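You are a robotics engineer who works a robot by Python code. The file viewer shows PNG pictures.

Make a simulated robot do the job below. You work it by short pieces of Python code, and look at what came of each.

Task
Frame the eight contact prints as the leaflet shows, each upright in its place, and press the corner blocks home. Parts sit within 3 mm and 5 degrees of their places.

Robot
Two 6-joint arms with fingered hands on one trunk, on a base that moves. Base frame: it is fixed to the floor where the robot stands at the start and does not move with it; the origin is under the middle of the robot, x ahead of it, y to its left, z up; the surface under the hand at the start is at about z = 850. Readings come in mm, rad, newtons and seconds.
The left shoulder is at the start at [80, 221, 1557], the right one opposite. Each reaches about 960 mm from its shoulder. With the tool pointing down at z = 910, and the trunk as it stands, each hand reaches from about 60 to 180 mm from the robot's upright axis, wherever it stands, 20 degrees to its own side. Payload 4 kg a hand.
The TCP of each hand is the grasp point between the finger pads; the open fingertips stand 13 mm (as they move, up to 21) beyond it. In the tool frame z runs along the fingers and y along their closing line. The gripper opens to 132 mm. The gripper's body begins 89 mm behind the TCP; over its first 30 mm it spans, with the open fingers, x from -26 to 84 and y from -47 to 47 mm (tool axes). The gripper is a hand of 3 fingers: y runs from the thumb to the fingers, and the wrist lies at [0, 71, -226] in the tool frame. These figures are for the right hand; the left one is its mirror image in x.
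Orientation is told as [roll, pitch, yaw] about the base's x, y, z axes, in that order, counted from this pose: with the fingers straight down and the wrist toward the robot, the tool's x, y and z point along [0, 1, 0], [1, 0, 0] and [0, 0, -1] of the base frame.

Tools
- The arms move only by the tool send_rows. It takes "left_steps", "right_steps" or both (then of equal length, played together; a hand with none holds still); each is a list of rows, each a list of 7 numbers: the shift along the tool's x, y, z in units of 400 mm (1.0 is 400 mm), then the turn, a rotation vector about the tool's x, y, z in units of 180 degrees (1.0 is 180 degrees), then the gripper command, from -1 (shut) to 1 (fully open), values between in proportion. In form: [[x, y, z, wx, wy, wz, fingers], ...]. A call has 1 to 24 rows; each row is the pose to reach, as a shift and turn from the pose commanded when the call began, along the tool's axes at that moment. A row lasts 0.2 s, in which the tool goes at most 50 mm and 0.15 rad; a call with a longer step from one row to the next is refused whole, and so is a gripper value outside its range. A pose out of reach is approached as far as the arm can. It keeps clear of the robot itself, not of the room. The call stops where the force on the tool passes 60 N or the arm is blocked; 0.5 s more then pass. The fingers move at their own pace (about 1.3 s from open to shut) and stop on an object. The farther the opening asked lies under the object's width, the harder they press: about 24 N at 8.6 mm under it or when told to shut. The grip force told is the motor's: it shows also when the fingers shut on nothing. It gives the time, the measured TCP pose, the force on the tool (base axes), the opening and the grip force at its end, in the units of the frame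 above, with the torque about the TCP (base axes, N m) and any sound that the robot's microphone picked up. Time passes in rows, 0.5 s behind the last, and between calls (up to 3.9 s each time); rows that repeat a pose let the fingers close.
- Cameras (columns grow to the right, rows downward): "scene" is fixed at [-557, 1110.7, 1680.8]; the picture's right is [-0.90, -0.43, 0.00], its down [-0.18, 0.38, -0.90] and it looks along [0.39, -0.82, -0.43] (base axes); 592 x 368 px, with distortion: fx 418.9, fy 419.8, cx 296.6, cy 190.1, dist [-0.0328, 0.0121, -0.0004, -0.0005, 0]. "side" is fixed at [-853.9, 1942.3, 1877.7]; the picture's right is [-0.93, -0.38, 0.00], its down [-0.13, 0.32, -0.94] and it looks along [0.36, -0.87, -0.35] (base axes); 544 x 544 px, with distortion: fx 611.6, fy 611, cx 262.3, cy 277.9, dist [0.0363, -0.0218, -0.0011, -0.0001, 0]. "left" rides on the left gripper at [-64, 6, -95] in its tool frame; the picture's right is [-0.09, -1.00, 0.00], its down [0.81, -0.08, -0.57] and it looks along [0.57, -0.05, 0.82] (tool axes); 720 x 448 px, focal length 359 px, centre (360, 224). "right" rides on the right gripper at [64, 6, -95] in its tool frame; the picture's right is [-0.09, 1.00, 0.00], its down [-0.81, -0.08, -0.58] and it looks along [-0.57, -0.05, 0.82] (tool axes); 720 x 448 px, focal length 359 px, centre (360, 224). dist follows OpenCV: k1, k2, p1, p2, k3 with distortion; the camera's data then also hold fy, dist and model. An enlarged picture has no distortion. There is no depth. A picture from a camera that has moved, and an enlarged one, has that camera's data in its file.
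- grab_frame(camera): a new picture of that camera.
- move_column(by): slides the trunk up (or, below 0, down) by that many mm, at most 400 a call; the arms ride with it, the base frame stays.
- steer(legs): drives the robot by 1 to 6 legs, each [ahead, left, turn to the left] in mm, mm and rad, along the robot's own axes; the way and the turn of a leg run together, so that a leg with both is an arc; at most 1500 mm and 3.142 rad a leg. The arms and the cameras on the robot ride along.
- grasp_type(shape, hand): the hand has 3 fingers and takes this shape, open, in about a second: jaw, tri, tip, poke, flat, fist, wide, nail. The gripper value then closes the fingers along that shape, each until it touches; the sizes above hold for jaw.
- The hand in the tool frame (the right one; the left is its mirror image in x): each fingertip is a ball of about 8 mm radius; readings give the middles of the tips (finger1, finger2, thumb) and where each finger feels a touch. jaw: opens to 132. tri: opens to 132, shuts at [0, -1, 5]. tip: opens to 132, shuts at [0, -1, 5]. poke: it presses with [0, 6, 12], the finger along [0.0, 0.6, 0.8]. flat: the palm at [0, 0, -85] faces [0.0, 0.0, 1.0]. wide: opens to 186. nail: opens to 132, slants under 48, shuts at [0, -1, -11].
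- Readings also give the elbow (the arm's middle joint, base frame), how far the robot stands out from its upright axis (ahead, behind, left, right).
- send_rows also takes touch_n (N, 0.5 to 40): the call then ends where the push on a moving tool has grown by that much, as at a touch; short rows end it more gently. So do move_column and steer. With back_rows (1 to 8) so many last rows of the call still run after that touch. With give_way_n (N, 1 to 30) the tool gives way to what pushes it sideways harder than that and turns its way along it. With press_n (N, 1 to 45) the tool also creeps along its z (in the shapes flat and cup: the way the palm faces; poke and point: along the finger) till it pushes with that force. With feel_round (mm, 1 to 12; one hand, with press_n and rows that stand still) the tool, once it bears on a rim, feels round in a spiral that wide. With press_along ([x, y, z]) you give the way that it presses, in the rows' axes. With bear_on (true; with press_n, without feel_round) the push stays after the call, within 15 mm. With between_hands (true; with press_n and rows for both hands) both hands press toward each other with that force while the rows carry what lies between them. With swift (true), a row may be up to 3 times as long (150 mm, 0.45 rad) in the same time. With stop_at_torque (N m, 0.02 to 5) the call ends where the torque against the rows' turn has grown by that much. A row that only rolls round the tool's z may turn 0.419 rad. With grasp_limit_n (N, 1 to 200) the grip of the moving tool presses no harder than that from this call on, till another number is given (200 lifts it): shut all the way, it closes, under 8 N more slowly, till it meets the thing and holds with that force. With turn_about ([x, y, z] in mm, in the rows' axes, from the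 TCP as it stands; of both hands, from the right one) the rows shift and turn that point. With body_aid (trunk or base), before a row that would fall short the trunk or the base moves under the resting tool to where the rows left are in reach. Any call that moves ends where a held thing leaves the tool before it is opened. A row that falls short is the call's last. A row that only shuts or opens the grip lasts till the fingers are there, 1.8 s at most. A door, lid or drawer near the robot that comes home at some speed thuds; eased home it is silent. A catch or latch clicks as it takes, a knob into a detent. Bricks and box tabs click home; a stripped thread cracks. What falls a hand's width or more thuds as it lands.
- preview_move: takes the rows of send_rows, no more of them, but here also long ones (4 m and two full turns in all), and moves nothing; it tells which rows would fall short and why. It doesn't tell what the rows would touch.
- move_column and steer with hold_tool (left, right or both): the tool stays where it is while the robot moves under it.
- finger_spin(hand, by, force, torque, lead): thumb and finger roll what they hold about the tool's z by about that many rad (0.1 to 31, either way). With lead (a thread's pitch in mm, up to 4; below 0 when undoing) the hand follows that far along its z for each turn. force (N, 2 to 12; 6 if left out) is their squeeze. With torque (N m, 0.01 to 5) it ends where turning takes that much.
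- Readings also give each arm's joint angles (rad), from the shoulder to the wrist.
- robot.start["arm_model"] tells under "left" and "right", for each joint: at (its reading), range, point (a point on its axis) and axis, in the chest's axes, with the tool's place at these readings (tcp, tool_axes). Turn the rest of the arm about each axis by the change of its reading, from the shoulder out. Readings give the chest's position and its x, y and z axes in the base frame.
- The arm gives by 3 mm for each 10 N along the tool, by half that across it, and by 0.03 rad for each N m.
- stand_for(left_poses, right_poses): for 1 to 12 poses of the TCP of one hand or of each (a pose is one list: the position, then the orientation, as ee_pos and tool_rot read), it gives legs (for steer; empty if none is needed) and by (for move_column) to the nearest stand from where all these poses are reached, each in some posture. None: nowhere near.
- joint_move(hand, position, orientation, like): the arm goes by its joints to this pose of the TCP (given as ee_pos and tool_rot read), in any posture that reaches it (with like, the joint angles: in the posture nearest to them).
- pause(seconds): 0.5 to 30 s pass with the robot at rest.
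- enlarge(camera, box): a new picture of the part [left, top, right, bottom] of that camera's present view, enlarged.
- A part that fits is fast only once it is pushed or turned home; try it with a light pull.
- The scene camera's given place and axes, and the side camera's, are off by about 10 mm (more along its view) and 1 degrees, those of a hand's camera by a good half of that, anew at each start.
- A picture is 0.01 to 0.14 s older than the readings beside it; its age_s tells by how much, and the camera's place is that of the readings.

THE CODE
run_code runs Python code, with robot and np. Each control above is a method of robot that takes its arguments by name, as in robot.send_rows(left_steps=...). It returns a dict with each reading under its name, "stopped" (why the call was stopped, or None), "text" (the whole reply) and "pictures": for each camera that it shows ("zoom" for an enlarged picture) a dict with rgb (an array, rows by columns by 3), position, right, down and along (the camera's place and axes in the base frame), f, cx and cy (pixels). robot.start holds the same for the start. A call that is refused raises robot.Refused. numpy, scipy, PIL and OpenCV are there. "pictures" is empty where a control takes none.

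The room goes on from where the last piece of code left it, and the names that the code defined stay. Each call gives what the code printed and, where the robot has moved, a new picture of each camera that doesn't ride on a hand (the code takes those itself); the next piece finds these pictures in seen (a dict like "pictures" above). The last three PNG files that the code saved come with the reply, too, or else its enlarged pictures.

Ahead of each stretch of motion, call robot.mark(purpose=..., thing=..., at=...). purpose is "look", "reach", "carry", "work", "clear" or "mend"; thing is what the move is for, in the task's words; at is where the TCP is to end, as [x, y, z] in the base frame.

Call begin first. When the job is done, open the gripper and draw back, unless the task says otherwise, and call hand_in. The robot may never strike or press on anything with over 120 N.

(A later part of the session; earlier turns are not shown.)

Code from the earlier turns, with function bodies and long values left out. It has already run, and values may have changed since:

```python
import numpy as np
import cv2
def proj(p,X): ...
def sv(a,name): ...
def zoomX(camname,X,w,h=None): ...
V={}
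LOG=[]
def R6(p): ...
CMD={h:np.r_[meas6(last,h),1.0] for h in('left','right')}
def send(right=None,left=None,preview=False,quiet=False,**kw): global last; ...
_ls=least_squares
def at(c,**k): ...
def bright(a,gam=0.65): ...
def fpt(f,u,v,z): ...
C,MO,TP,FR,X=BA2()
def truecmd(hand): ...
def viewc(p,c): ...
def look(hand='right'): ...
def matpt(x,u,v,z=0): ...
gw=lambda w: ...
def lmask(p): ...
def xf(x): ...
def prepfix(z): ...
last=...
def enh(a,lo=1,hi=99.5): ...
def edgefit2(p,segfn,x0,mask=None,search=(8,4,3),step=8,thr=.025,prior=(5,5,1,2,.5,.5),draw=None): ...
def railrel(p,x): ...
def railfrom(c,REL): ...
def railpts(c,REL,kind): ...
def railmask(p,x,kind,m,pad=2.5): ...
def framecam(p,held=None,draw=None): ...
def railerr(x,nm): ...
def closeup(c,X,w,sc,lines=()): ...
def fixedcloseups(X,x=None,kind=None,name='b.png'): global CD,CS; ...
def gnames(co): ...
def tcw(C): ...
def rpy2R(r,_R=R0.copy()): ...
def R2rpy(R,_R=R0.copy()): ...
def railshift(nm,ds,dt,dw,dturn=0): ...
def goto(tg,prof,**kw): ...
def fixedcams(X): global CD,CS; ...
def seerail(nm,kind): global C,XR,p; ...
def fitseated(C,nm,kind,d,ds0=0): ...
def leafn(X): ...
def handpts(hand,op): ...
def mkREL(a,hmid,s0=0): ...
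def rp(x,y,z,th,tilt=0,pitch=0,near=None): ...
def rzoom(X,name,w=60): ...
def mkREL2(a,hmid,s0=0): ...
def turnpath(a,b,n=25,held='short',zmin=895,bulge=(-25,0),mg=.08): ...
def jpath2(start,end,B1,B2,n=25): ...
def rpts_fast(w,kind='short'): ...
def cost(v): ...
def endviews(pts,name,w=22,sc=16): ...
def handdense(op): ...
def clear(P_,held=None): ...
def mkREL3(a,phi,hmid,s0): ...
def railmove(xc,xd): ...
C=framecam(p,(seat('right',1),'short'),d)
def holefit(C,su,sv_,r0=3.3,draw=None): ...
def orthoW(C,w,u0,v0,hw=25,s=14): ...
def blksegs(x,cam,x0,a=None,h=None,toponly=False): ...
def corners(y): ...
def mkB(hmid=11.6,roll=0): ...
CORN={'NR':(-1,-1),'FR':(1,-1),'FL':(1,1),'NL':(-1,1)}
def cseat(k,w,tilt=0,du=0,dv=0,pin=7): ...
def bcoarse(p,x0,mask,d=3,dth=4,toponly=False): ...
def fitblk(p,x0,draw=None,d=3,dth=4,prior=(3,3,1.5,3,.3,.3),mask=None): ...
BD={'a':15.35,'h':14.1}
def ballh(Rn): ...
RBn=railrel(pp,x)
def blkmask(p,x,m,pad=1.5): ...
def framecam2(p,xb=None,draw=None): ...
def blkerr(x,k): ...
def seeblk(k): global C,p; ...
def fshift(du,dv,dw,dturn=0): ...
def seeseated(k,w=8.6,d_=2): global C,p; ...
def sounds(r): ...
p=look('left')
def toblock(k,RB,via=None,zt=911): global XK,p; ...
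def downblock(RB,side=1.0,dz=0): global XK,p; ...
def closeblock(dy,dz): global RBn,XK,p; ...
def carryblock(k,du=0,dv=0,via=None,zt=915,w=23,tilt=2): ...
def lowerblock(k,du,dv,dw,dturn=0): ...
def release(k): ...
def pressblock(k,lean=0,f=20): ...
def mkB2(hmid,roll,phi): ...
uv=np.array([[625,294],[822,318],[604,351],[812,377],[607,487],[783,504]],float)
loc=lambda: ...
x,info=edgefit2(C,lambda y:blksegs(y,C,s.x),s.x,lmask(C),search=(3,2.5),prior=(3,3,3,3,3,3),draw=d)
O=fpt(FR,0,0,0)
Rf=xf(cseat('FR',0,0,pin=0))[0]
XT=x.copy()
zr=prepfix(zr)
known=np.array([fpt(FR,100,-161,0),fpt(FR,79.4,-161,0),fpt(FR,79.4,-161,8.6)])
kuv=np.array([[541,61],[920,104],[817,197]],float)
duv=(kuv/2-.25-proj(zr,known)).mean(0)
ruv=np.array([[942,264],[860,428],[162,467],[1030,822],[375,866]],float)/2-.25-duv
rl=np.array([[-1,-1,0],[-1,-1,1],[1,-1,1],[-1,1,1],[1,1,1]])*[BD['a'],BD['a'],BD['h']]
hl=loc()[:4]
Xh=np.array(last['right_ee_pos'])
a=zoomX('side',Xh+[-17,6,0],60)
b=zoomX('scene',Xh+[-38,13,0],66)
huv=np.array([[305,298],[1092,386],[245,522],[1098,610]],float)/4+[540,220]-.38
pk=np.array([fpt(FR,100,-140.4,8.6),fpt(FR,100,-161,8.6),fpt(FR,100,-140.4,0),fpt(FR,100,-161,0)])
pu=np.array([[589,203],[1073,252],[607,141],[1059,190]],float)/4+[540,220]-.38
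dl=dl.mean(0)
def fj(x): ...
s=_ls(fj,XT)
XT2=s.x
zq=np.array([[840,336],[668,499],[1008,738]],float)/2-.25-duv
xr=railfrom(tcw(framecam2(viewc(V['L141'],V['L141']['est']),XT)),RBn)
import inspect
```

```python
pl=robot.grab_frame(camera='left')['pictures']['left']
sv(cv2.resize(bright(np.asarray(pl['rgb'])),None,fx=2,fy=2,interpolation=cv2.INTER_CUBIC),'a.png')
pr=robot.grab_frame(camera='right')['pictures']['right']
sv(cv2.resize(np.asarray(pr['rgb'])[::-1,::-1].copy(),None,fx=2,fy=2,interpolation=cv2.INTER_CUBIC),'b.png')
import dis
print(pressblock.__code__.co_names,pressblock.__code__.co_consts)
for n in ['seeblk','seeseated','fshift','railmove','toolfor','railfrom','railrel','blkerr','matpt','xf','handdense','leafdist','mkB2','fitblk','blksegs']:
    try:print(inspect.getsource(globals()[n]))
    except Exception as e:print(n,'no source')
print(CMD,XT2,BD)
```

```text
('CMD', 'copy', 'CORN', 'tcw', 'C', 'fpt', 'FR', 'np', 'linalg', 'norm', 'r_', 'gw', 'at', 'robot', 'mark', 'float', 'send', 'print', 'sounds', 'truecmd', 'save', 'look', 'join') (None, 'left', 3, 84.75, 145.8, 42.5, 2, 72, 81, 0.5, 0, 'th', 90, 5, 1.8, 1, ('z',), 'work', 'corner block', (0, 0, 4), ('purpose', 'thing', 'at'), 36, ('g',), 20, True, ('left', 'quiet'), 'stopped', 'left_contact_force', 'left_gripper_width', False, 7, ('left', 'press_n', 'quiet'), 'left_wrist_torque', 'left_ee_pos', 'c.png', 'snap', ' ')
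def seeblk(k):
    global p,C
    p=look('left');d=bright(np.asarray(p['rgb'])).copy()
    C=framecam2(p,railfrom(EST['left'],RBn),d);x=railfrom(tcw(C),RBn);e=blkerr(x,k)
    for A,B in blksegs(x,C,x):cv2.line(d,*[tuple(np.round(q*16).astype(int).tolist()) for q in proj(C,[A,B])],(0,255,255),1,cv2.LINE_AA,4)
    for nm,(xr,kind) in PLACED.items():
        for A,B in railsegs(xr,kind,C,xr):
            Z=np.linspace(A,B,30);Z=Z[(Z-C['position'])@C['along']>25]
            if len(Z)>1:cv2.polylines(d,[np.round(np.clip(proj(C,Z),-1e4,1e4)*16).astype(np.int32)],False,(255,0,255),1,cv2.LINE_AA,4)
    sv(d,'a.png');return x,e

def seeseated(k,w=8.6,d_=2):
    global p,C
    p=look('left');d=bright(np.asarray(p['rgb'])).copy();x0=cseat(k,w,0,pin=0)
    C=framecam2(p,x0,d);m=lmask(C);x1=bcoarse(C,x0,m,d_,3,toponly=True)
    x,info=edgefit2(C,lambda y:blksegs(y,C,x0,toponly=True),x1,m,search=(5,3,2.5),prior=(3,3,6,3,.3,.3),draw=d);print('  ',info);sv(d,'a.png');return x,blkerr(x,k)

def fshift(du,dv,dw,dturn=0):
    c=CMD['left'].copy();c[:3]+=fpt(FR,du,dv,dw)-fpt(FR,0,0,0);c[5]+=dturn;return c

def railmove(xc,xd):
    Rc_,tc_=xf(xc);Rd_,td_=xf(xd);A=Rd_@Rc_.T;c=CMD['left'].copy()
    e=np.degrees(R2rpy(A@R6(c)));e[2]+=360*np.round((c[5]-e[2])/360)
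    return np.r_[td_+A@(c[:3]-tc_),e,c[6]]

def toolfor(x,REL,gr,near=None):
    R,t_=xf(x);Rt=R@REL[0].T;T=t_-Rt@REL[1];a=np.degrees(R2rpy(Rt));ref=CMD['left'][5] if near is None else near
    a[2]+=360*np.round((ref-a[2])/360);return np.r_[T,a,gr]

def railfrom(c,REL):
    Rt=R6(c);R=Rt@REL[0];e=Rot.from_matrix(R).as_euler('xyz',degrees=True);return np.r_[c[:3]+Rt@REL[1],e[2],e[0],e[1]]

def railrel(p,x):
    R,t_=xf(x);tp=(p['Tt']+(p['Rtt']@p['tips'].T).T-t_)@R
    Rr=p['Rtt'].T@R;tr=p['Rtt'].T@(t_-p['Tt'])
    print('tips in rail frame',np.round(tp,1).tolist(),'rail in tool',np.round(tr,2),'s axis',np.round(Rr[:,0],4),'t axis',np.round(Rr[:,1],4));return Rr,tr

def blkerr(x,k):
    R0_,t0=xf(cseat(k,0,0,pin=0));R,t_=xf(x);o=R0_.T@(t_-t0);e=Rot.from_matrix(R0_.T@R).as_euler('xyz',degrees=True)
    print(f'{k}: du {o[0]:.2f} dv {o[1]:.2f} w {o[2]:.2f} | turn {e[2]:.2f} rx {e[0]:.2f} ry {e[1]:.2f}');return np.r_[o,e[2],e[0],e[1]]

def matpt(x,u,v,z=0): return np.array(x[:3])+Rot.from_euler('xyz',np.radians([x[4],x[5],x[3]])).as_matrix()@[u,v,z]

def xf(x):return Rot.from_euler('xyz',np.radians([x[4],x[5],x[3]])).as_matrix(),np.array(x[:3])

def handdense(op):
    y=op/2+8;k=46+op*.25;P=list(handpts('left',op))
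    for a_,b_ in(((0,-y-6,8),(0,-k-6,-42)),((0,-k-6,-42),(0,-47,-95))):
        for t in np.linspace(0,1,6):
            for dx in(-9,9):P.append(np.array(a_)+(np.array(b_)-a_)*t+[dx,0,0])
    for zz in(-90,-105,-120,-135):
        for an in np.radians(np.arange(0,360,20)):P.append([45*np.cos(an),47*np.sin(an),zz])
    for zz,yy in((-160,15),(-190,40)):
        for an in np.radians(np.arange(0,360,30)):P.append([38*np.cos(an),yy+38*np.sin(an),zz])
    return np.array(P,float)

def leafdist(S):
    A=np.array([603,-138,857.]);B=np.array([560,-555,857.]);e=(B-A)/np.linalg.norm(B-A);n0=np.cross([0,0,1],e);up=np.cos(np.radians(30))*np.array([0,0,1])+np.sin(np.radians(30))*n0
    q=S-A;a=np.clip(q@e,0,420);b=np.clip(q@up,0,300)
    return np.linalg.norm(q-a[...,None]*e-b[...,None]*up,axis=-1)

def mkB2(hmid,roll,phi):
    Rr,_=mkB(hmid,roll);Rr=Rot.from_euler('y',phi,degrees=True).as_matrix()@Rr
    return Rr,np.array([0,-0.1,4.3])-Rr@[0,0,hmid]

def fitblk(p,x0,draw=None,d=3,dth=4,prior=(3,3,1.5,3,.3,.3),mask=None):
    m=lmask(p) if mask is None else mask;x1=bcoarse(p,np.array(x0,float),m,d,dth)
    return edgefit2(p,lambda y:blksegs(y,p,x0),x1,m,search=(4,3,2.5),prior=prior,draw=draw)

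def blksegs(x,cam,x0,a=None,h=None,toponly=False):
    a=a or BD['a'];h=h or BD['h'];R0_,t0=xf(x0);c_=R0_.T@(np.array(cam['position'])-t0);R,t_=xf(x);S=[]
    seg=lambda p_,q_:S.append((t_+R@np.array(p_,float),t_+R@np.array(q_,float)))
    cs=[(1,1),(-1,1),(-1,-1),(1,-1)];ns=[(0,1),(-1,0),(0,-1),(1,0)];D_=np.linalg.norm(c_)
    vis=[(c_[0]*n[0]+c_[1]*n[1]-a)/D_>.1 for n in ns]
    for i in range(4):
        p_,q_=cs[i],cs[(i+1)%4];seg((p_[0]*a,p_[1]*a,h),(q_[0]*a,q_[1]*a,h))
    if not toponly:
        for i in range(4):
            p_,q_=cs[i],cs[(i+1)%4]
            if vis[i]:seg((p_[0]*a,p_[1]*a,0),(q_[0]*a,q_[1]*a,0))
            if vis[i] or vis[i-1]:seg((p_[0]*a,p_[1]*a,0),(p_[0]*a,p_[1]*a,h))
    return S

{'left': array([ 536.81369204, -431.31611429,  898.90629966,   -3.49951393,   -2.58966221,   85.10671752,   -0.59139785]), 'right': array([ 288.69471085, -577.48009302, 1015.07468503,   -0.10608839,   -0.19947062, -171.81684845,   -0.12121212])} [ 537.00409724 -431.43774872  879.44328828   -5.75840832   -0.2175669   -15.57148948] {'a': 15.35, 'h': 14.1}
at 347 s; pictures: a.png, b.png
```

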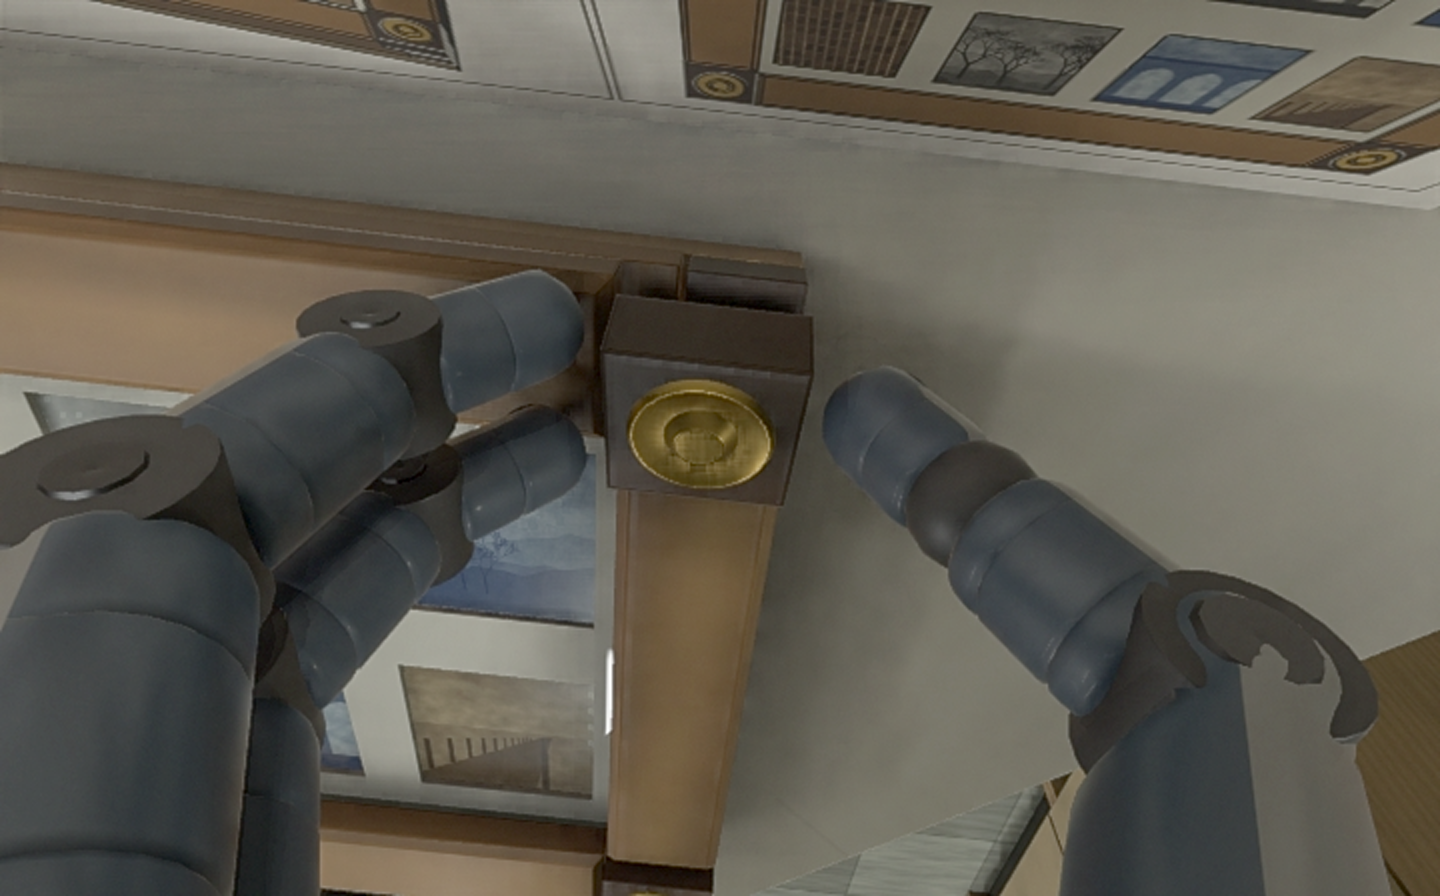

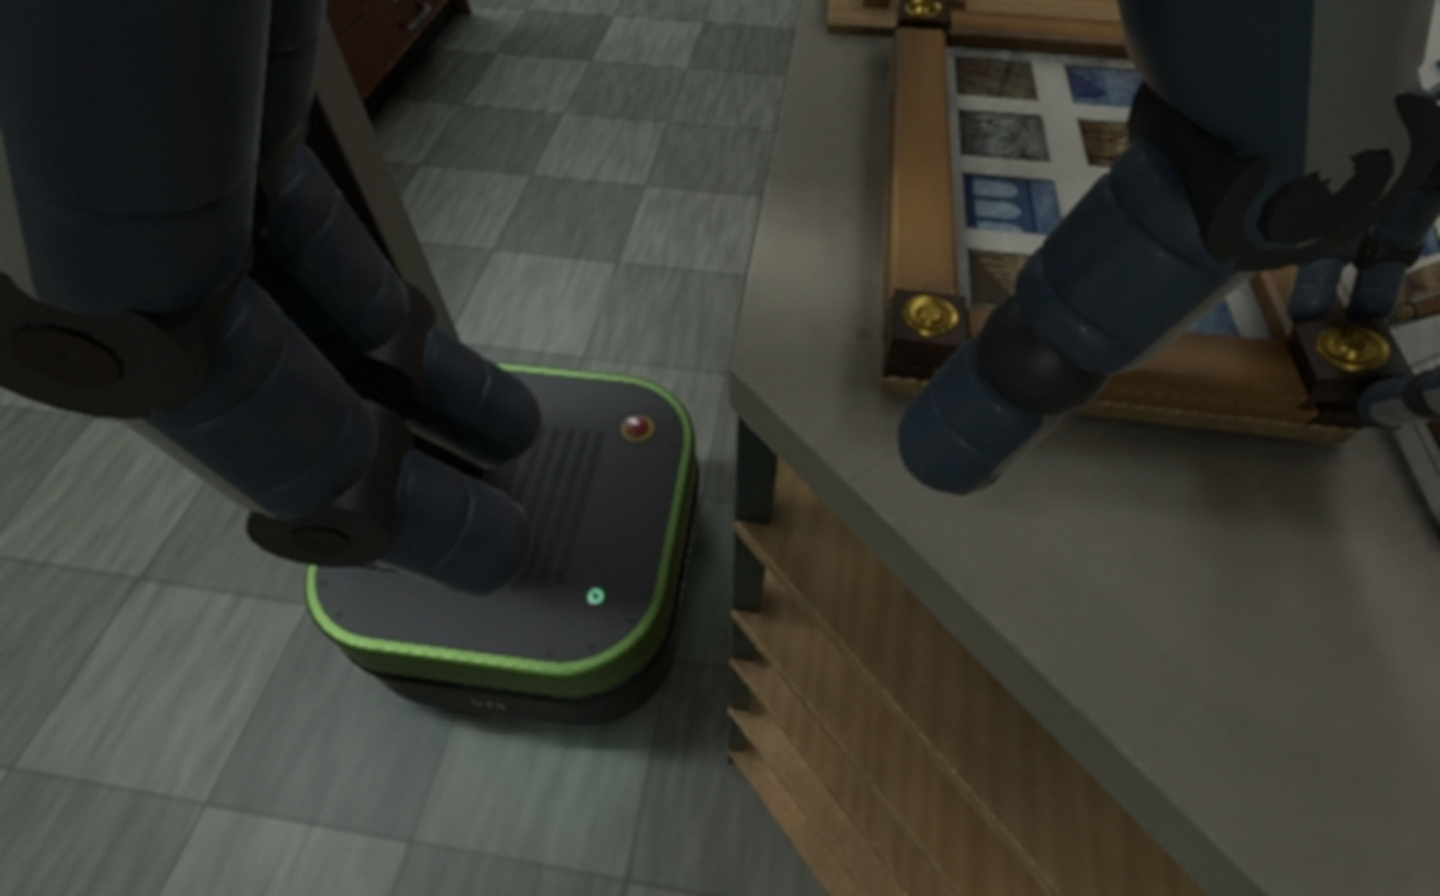

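```python
print(len(LOG))
for i,r in enumerate(LOG[-75:]):
    j=len(LOG)-75+i
    tp=np.array(r['left_fingertips'])
    print(j,round(r['time'],1) if 'time' in r else '',str(r['stopped'])[:40],np.round(r['left_ee_pos'],1),np.round(np.degrees(r['left_tool_rot']),1) if 'left_tool_rot' in r else '',r['left_gripper_width'],r['left_grip_force'],np.round(tp[:,2],1),[s for s in sounds(r) if 'heard' in s])
print(last['text'])
c=CMD['left'].copy()
for ro in(-2,0,2,4):
    print(ro,clear([at(c,roll=ro,x=c[0]+1)]));send(left=[at(c,roll=ro,x=c[0]+1)],preview=True)
```

```text
1 88.6] 57.9 0.1 [4.6 4.6 4.4] []
63 174.1 None [742.4 321.1 882.4] [ 0.2 13.6 88.5] 59.1 0.1 [5.6 6.  4.4] []
64 200.0 None [ 477.6 -185.8  902.1] [ 0.1 13.6 84.1] 58.1 0.0 [4.7 5.  4. ] []
65 201.4 None [ 476.6 -186.4  897.1] [ 0.1 13.4 84.1] 58.0 0.1 [4.7 5.4 4. ] []
66 204.5 None [ 479.5 -167.3  899.3] [ 0.1 13.  84.1] 58.9 0.1 [4.7 5.4 3.3] []
67 211.6 None [ 428.  -159.9  965.4] [ -0.2   0.1 -94.7] 46.6 0.1 [4.9 5.  4. ] []
68 215.9 None [664.1  74.6 880.2] [ -0.2   0.1 -94.6] 42.0 0.1 [5.  4.5 4. ] []
69 217.3 None [664.   74.7 880. ] [ -0.2   0.1 -94.6] 28.1 15.7 [4.6 4.4 3.9] []
70 222.3 None [ 382.4 -280.8  899.4] [ -0.2   3.7 174. ] 28.1 16.2 [4.7 4.4 3.9] []
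71 223.9 None [ 380.  -280.4  911.3] [ -0.1   4.  174.1] 28.1 16.2 [4.7 4.4 3.9] []
72 225.0 None [ 383.5 -278.6  895.8] [ -0.1   3.8 174.1] 28.0 15.9 [4.7 4.4 3.9] []
73 226.5 None [ 381.2 -281.   883. ] [ -0.1   3.9 174.1] 28.0 15.9 [4.7 4.4 3.9] []
74 227.7 None [ 382.2 -278.8  882.5] [ -0.1   3.9 174.1] 41.9 0.0 [4.5 5.1 4.2] []
75 231.5 None [663.8 -33.4 895.3] [ -0.1   0.2 -94.9] 40.4 0.1 [4.5 5.1 3.8] []
76 234.1 None [658.9 -23.8 882.3] [  0.    0.2 -95. ] 40.4 0.1 [4.5 5.1 3.8] []
77 235.5 None [659.  -23.8 882.2] [  0.    0.2 -95. ] 28.1 15.7 [5.5 5.1 3.7] []
78 237.7 stopped in row 9 (left hand): the held t [503.  -31.6 920.6] [   0.2   -0.1 -108.1] 20.6 0.0 [4.  4.6 4. ] []
79 239.7 None [533.9 -24.  896.3] [  -6.4   -1.5 -103.8] 43.8 0.0 [5.2 5.2 4.1] []
80 241.2 None [534.1 -22.7 892.6] [  -6.5   -1.6 -103.9] 28.5 16.2 [4.8 4.7 2.6] []
81 243.2 None [482.4 -44.6 922.7] [  -0.6   -0.2 -110.3] 28.4 15.9 [4.8 4.7 2.6] []
82 246.8 None [ 553.6 -285.7  894. ] [ -0.4  -3.3 174.1] 28.1 16.6 [5.4 5.3 2.6] []
83 248.9 stopped in row 7 (left hand): the force  [ 552.2 -285.9  886.3] [ -0.3  -3.  174.1] 27.7 16.1 [5.4 5.3 4.2] []
84 250.3 None [ 552.2 -284.7  886.1] [ -0.2  -3.  174.1] 27.4 15.6 [5.4 5.3 4.2] []
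85 250.8 None [ 552.2 -284.6  886.1] [ -0.2  -3.  174.1] 27.4 15.7 [5.4 5.3 4.2] []
86 252.3 None [ 552.7 -283.2  884.6] [ -0.3  -3.  174.1] 37.1 0.1 [5.4 4.6 4. ] []
87 256.5 None [569.9 -73.5 879.4] [ -0.1  -0.2 -95.2] 43.8 0.0 [4.6 4.2 4.5] []
88 258.0 None [568.2 -75.8 878.4] [ -0.1  -0.1 -95.2] 31.0 15.8 [4.2 4.5 1.6] []
89 261.6 None [ 561.5 -101.9  912.7] [ -1.1 -38.1  -8.4] 30.2 15.9 [5.1 3.5 3. ] []
90 265.5 None [ 482.7 -131.9  892.3] [-0.1  4.1 83.5] 30.2 16.2 [3.9 3.5 3.3] []
91 267.4 None [ 484.8 -133.2  884.7] [ 0.   4.  84.1] 30.2 15.9 [3.9 3.5 3.3] []
92 268.8 None [ 484.4 -133.4  884.2] [-0.1  4.1 84.1] 40.2 0.0 [5.5 5.4 4. ] []
93 273.0 None [703.4 -89.1 899.6] [-3.1 -0.1 85. ] 41.3 0.1 [4.9 5.5 3.9] []
94 274.4 None [703.2 -85.5 875.8] [-2.9  0.  85.5] 41.3 0.1 [4.9 5.5 3.9] []
95 275.0 None [703.3 -86.5 878. ] [-2.9  0.  85.5] 36.4 0.1 [5.3 5.  3.5] []
96 275.9 None [703.4 -86.5 877.9] [-2.9  0.  85.5] 29.3 15.5 [4.1 5.  3.1] []
97 281.1 None [ 429.9 -421.4  893.2] [-2.9 -4.2 84.3] 29.3 16.8 [4.1 5.  3.1] []
98 282.8 None [ 428.1 -420.5  885. ] [-3.8 -5.7 84.5] 29.3 15.9 [4.1 5.  3.1] []
99 284.3 None [ 427.4 -421.8  882.4] [-3.8 -5.7 84.5] 38.2 0.0 [5.2 4.8 4.2] []
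100 287.9 None [436.    1.9 902.2] [ 0.   0.  85.1] 38.7 0.0 [4.8 5.1 4. ] []
101 289.5 None [437.8   2.3 886.1] [ 0.2 -2.4 85.8] 37.0 0.1 [6.6 4.3 4. ] []
102 291.0 None [438.9   0.2 886. ] [ 0.2 -2.4 85.8] 28.2 10.7 [5.9 4.9 3.2] []
103 292.5 None [437.9   0.5 915.5] [ 0.2 -2.6 85.9] 28.2 11.1 [5.9 4.9 3.2] []
104 296.1 None [ 368.5 -414.9  901.6] [ 0.3 -4.4 84.8] 28.2 11.0 [5.9 4.9 3.2] []
105 297.8 stopped in row 6 (left hand): the force  [ 370.7 -417.6  897.4] [ 0.3 -4.4 84.8] 28.3 11.0 [5.4 4.7 3.2] []
106 298.4 None [ 369.5 -413.9  897.2] [ 0.5 -4.4 85.3] 28.3 11.1 [5.4 4.7 3.2] []
107 299.6 None [ 369.4 -413.8  897.2] [ 0.5 -4.4 85.3] 37.1 0.1 [4.4 4.6 3.4] []
108 302.2 None [ 369.7 -416.   907.4] [ 0.2  0.  84.3] 4.3 0.1 [5.1 5.4 3.7] []
109 304.2 None [ 369.4 -418.   901.1] [ 0.1  0.3 84.3] 4.0 0.0 [4.7 4.9 4.5] ['heard: snap']
110 308.0 None [382.1   5.3 901.5] [ 0.  0. 85.] 37.1 0.2 [5.  4.6 4. ] []
111 309.4 None [383.2   6.6 886.4] [ 0.  0. 85.] 37.1 0.0 [5.  4.6 4. ] []
112 311.3 None [382.2   6.2 885.5] [ 0.  0. 85.] 29.0 11.0 [4.6 5.2 3.2] []
113 313.6 None [ 397.8 -124.2  900.6] [ 0.2  1.9 84.6] 29.0 11.2 [4.6 5.2 3.2] []
114 314.9 None [ 396.7 -122.1  895.2] [ 0.2  1.9 84.6] 29.0 10.9 [4.6 5.2 3.2] []
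115 315.6 None [ 398.7 -124.2  894.5] [ 0.2  1.9 84.6] 28.6 11.2 [4.6 5.2 3.2] []
116 316.6 None [ 398.8 -124.3  894.2] [ 0.3  2.  84.6] 37.4 0.0 [4.9 4.8 2.8] []
117 319.3 None [ 398.  -123.8  906. ] [ 0.1  0.2 84.2] 0.0 10.4 [4.9 4.7 3.8] []
118 320.8 None [ 396.6 -125.   899.4] [ 0.   0.2 84.1] 0.0 10.8 [4.2 3.9 2.1] ['heard: snap']
119 322.4 None [432.3 -55.5 901. ] [ 0.1  0.1 85.5] 38.3 0.1 [5.6 5.1 3.5] []
120 323.8 None [431.1 -53.4 884.1] [ 0.1  0.  85.1] 38.7 0.0 [5.6 5.1 3.5] []
121 325.4 None [430.8 -54.1 885.8] [ 0.   0.  85.1] 27.9 11.5 [4.4 5.1 3. ] []
122 327.7 None [ 565.  -140.7  898.5] [ 0.4  1.8 85.1] 27.9 11.5 [4.4 5.1 3.8] []
123 328.8 None [ 566.  -140.7  896.8] [ 0.3  1.8 85.1] 27.9 11.2 [4.4 5.1 3.8] []
124 329.6 None [ 565.9 -139.8  896.2] [ 0.3  1.8 85.1] 27.9 10.7 [4.4 5.1 3.8] []
125 330.9 None [ 565.7 -140.   895.9] [ 0.3  1.8 85.1] 36.9 0.0 [5.2 4.4 3.8] []
126 333.7 None [ 564.9 -139.4  905.8] [ 0.  -0.2 84.3] 4.2 0.0 [5.4 6.1 4.3] []
127 335.5 None [ 564.7 -139.8  899.9] [-0.1  0.  84.3] 6.3 0.1 [5.7 6.1 4.3] ['heard: snap']
128 337.9 None [378.8 -49.9 898.9] [-3.5 -1.1 84.8] 36.2 0.0 [5.4 6.1 4.1] []
129 339.4 None [374.7 -50.4 884.4] [-3.4 -1.1 84.9] 36.2 0.1 [5.4 6.1 4.1] []
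130 340.7 None [376.6 -49.6 885.6] [-3.6 -1.1 85. ] 27.2 11.0 [4.7 4.8 4.6] []
131 344.9 None [ 535.1 -433.5  898.4] [-3.5 -2.6 85. ] 27.3 10.9 [4.7 4.8 4.6] []
132 345.7 None [ 538.2 -431.6  898.1] [-3.5 -2.6 85. ] 27.3 10.9 [4.7 4.8 4.6] []
133 346.8 None [ 538.4 -431.6  898.3] [-3.5 -2.6 85. ] 37.2 0.1 [4.9 4.6 4.1] []
time: 346.8
left_ee_pos: [538.4, -431.6, 898.3]
left_tool_rot: [-0.061, -0.045, 1.483]
left_contact_force: [0.0, 0.2, -0.1]
left_mean force: [0.12, 0.33, 0.04]
left_wrist_torque: [-0.01, 0.04, 0.03]
left_gripper_width: 37.2
left_grip_force: 0.1
left_shape: wide
left_fingertips: [[-11.9, 27.1, 4.9], [11.5, 26.5, 4.6], [0.6, -28.3, 4.1]]
left_joint angles: [-0.7, 0.855, 0.0, 0.583, 0.543, -1.016, 2.046]
left_elbow: [288.1, -134.9, 1211.4]
right_ee_pos: [288.1, -577.0, 1015.8]
right_tool_rot: [-0.003, -0.004, -2.999]
right_contact_force: [-0.1, 0.9, 0.6]
right_mean force: [0.08, 0.12, 0.21]
right_wrist_torque: [0.0, 0.01, 0.02]
right_gripper_width: 58.0
right_grip_force: 0.1
right_shape: jaw
right_fingertips: [[12.2, 37.1, 4.9], [-11.9, 36.7, 5.1], [0.0, -37.7, 3.6]]
right_joint angles: [0.824, -0.086, 0.0, 2.356, 0.609, -1.822, 2.391]
right_elbow: [37.9, -363.3, 1052.3]
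left joints allow a turn about the tool's z of: [0.175, -0.698]
trunk travel left (down, up): [-681.0, 159.0]
robot x, y, heading: [-28.8, -133.8, -0.074]
stands out: [668.0, 290.0, 319.0, 512.0]
chest position: [-23.5, -135.6, 1428.4]
chest axes: [[0.997, -0.077, -0.0022], [0.077, 0.997, 0.0016], [0.002, -0.0018, 1.0]]
-2 [(24, 884)]
every row is in reach
left fingertips at the last pose, as now bent (base frame): [[552.0, -405.0, 895.0], [528.0, -403.0, 894.0], [536.0, -459.0, 893.0]]
0 [(20, 884)]
every row is in reach
left fingertips at the last pose, as now bent (base frame): [[552.0, -405.0, 894.0], [528.0, -403.0, 894.0], [535.0, -459.0, 893.0]]
2 [(16, 884)]
every row is in reach
left fingertips at the last pose, as now bent (base frame): [[552.0, -405.0, 894.0], [528.0, -403.0, 895.0], [535.0, -459.0, 893.0]]
4 [(12, 884)]
left hand would fall short: row 1 (row 1: the arm is stretched; short by 1.0 mm and 0.052 rad; the last pose is in reach with the trunk moved by -50.0 mm; with body_aid the robot looks for a place from which the rows are in reach)
left fingertips at the last pose, as now bent (base frame): [[552.0, -405.0, 893.0], [528.0, -403.0, 895.0], [535.0, -459.0, 893.0]]
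at 347 s; pictures: scene, side
```

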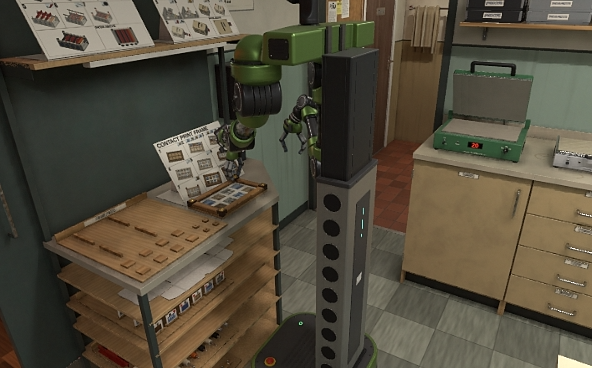

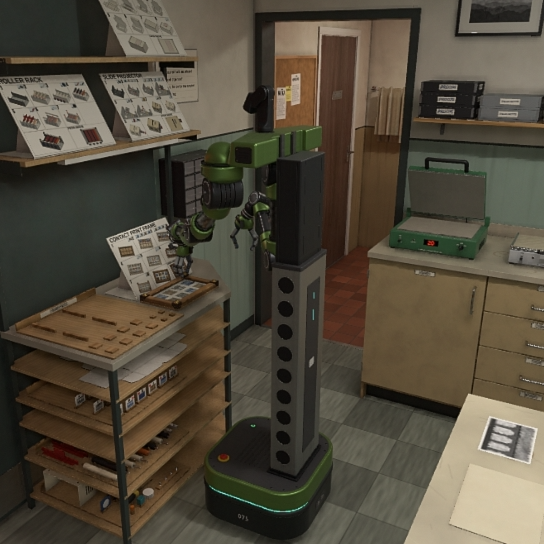

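```python
def tofr(X):
    t=np.radians(FR['th']);d=np.atleast_2d(X)-[FR['x'],FR['y'],FR['z']]
    return np.c_[d[:,0]*np.cos(t)+d[:,1]*np.sin(t),-d[:,0]*np.sin(t)+d[:,1]*np.cos(t),d[:,2]]
TIPC=np.array([[-11.8,22.3,4.8],[11.7,22.3,4.8],[0.4,-23.0,3.8]])
def balls(c,tips=TIPC):return tofr(c[:3]+tips@R6(c).T)
def inblk(c,x,tips=TIPC):
    R,t_=xf(x);return (c[:3]+tips@R6(c).T-t_)@R
tc=tcw(C);print('true',np.round(tc,2),'cmd',np.round(CMD['left'],2))
print(np.round(balls(tc),1),np.round(inblk(tc,XT2),1))
def solvegrip(un,wn,lean,wt):
    def f(q):
        c=np.r_[q,0];b=balls(c);ib=inblk(c,XT2)
        return [b[1,0]-un,b[1,2]-wn,np.degrees(np.arctan2(b[0,2]-b[1,2],b[0,0]-b[1,0]))-lean,b[2,2]-wt,ib[0,1]-ib[1,1],(ib[0,1]+ib[1,1])/2+ib[2,1]]
    return np.r_[_ls(f,tc[:6]).x,0]
TG=solvegrip(71.2,30.5,7.5,29.0)
print('grip',np.round(TG,2));print(np.round(balls(TG),1),np.round(inblk(TG,XT2),1))
def relmove(ta,tb):
    A=R6(tb)@R6(ta).T;c=CMD['left'].copy();e=np.degrees(R2rpy(A@R6(c)));e[2]+=360*np.round((c[5]-e[2])/360)
    return np.r_[c[:3]+tb[:3]-ta[:3],e,c[6]]
G1=relmove(tc,TG);print(np.round(G1,2),clear([G1]))
print(CORN)
```

```text
true [ 537.18 -431.45  897.18   -3.31   -2.38   84.94    0.  ] cmd [ 536.81 -431.32  898.91   -3.5    -2.59   85.11   -0.59]
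[[  96.4 -123.1   32.1]
 [  72.9 -123.3   30.7]
 [  84.7 -168.5   30.5]] [[ 15.4  22.6  10.9]
 [ -7.5  22.3  15.9]
 [  3.7 -22.9  12.3]]
grip [ 535.01 -431.22  896.72   -7.53   -5.02   84.87    0.  ]
[[  94.5 -123.1   33.6]
 [  71.2 -123.    30.5]
 [  82.8 -168.3   29. ]] [[ 14.   22.6  12.8]
 [ -9.3  22.6  16.1]
 [  1.5 -22.6  11.4]]
[ 534.64 -431.09  898.44   -7.73   -5.21   85.05   -0.59] [(34, 882)]
{'NR': (-1, -1), 'FR': (1, -1), 'FL': (1, 1), 'NL': (-1, 1)}
at 347 s; pictures: none, as the robot has not moved
```

```python
robot.mark(purpose='mend',thing='corner block',at=[float(v) for v in G1[:3]])
c=CMD['left'].copy()
r=send(left=[c+(G1-c)*s_ for s_ in(.5,.85,1)],touch_n=2,quiet=True);print(r['stopped'],r['left_contact_force'],r['left_gripper_width'],sounds(r))
if r['stopped']:truecmd('left')
def seefree(x0):
    global p,C
    p=look('left');d=bright(np.asarray(p['rgb'])).copy()
    C=framecam2(p,x0,d);m=lmask(C)
    x,info=edgefit2(C,lambda y:blksegs(y,C,x0),np.array(x0,float),m,search=(6,4,2.5),prior=(3,3,3,5,5,5),draw=d);print('  ',info);sv(d,'a.png');e=blkerr(x,'FR')
    tc=tcw(C);print('true',np.round(tc,2));print('balls',np.round(balls(tc),1).tolist(),'in block',np.round(inblk(tc,x),1).tolist())
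    return x,e
x,e=seefree(XT2)
rzoom(fpt(FR,85,-146,20),'b.png',50)
```

```text
left meas-cmd [ 0.66  0.39 -1.14  0.16  0.06  0.26]
None [0.5, -0.5, 0.2] 37.4 []
L143 read-cmd [ 0.7  0.4 -1.1] [-0.7  2.9  4.8] cam-cmd [-1.6  0.8 -1.8] [-0.3  4.3  5.6]
  mat [-0.12  0.45  0.68  0.14  0.15 -0.27] (64, 0.08, 1.0)
   [(0, 4, -0.1), (1, 10, 0.2), (2, 10, -0.1), (3, 10, -0.1), (4, 8, -0.1), (5, 10, 0.2), (6, 9, 0.1)]
FR: du -0.52 dv 0.52 w 18.25 | turn 0.08 rx -0.15 ry -16.72
true [ 534.11 -431.12  896.44   -7.27   -5.02   85.14    0.  ]
balls [[93.5, -123.0, 33.2], [70.2, -123.1, 30.3], [81.9, -168.3, 28.7]] in block [[13.2, 22.2, 11.7], [-10.0, 22.2, 15.6], [0.8, -23.0, 10.6]]
at 348 s; pictures: scene, side, a.png, b.png
```

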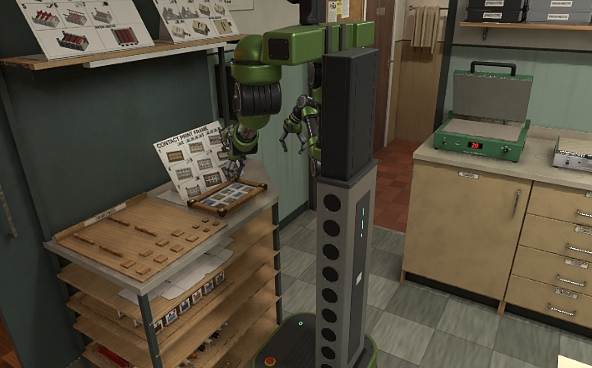

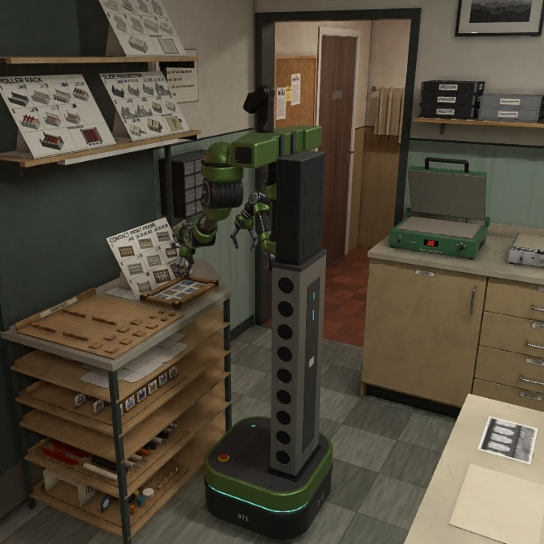

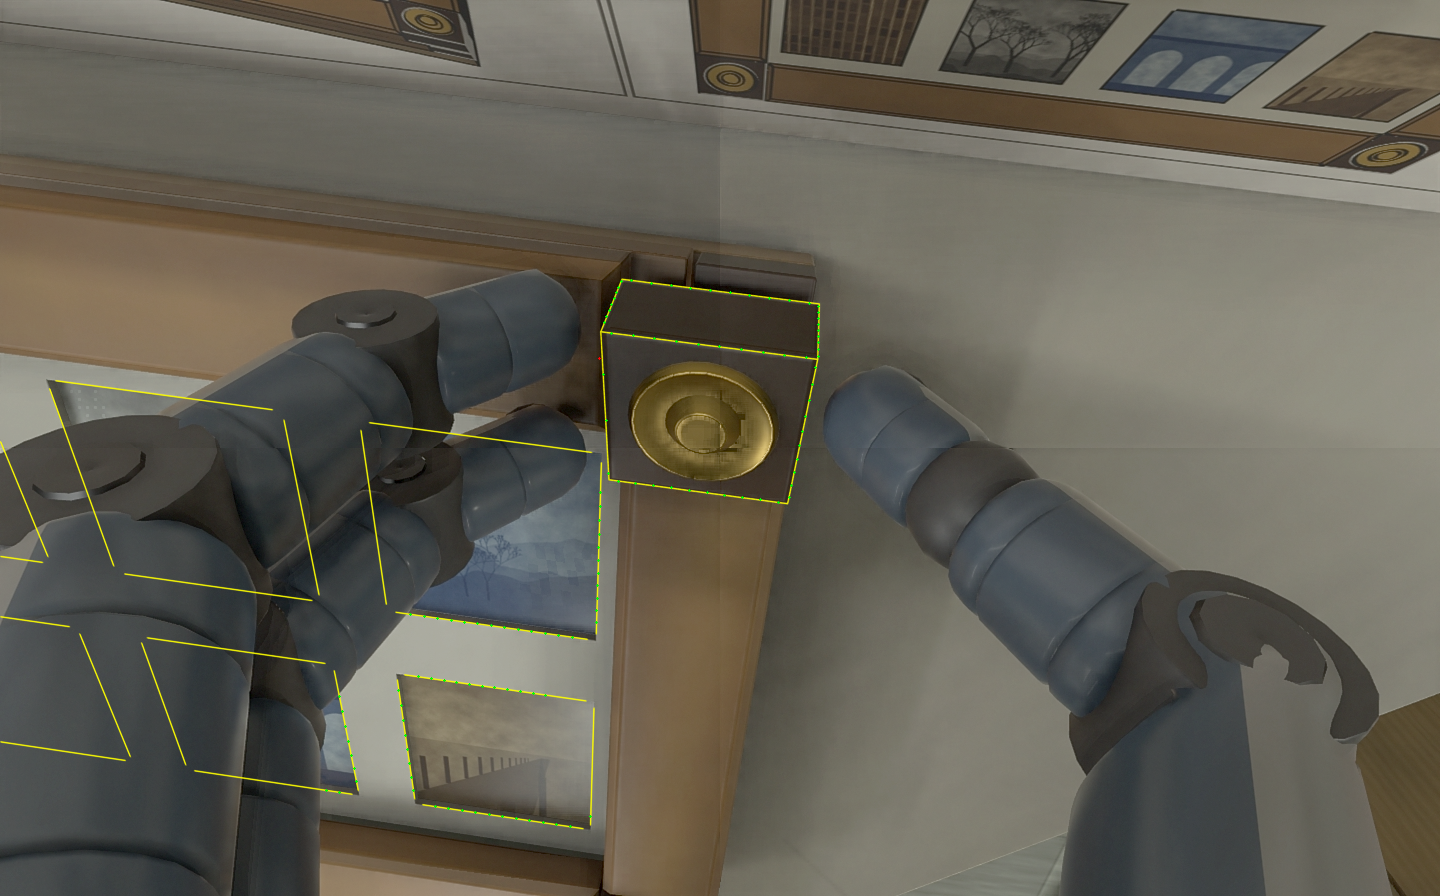

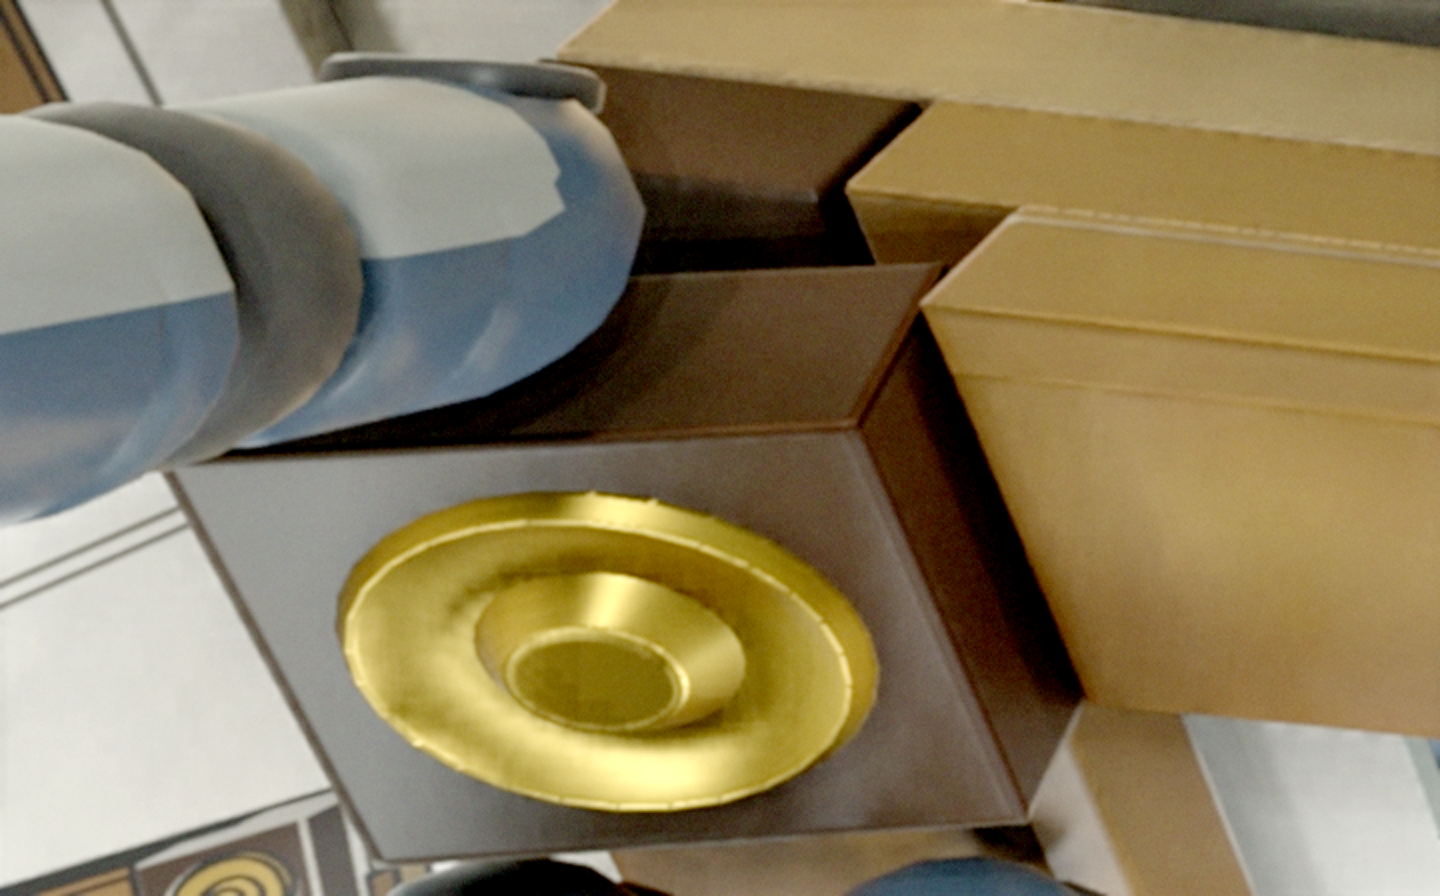

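```python
XT3=x.copy()
c2=fshift(0.7,0,0)
r=send(left=[at(c2,g=gw(34)),at(c2,g=gw(15))],grasp_limit_n=8,quiet=True);print(r['stopped'],r['left_contact_force'],r['left_gripper_width'],r['left_grip_force'],r['left_fingertips'],[l for l in r['text'].split('\n') if 'touch' in l or 'heard' in l])
if r['stopped']:truecmd('left')
x,e=seefree(XT3)
print(np.round(inblk(tcw(C),x,p['tips']),1))
rzoom(fpt(FR,85,-146,20),'b.png',50)
```

```text
left meas-cmd [ 0.67  0.66 -1.74  0.05  0.06  0.37]
None [0.1, -0.4, 0.4] 30.8 7.7 [[-10.7, 22.6, 5.0], [11.7, 21.2, 5.0], [-0.4, -22.1, 3.5]] ['left_touch: [[-11.5, 16.0, 4.5], [10.6, 15.9, 6.2], [0.2, -14.4, 4.4]]']
L144 read-cmd [ 0.7  0.7 -1.7] [-0.9  0.9  6.6] cam-cmd [ 0.8  2.  -1.9] [-0.3  4.   4.9]
  mat [-0.07  1.18  0.43  0.14  0.13 -0.33] (65, 0.06, 0.97)
   [(1, 8, 0.0), (2, 3, -0.1), (3, 8, -0.0), (4, 1, -0.5), (5, 10, 0.1), (6, 8, -0.0)]
FR: du 0.59 dv 0.69 w 18.46 | turn 0.14 rx -1.28 ry -15.80
true [ 535.88 -431.26  896.22   -7.26   -5.04   85.17    0.  ]
balls [[95.2, -123.0, 33.0], [71.9, -123.1, 30.1], [83.7, -168.2, 28.5]] in block [[13.5, 21.9, 11.8], [-9.7, 21.7, 15.3], [1.1, -23.3, 9.6]]
[[ 12.4  22.2  11.8]
 [ -9.7  20.7  15. ]
 [  2.  -22.5   9.9]]
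at 349 s; pictures: scene, side, a.png, b.png
```

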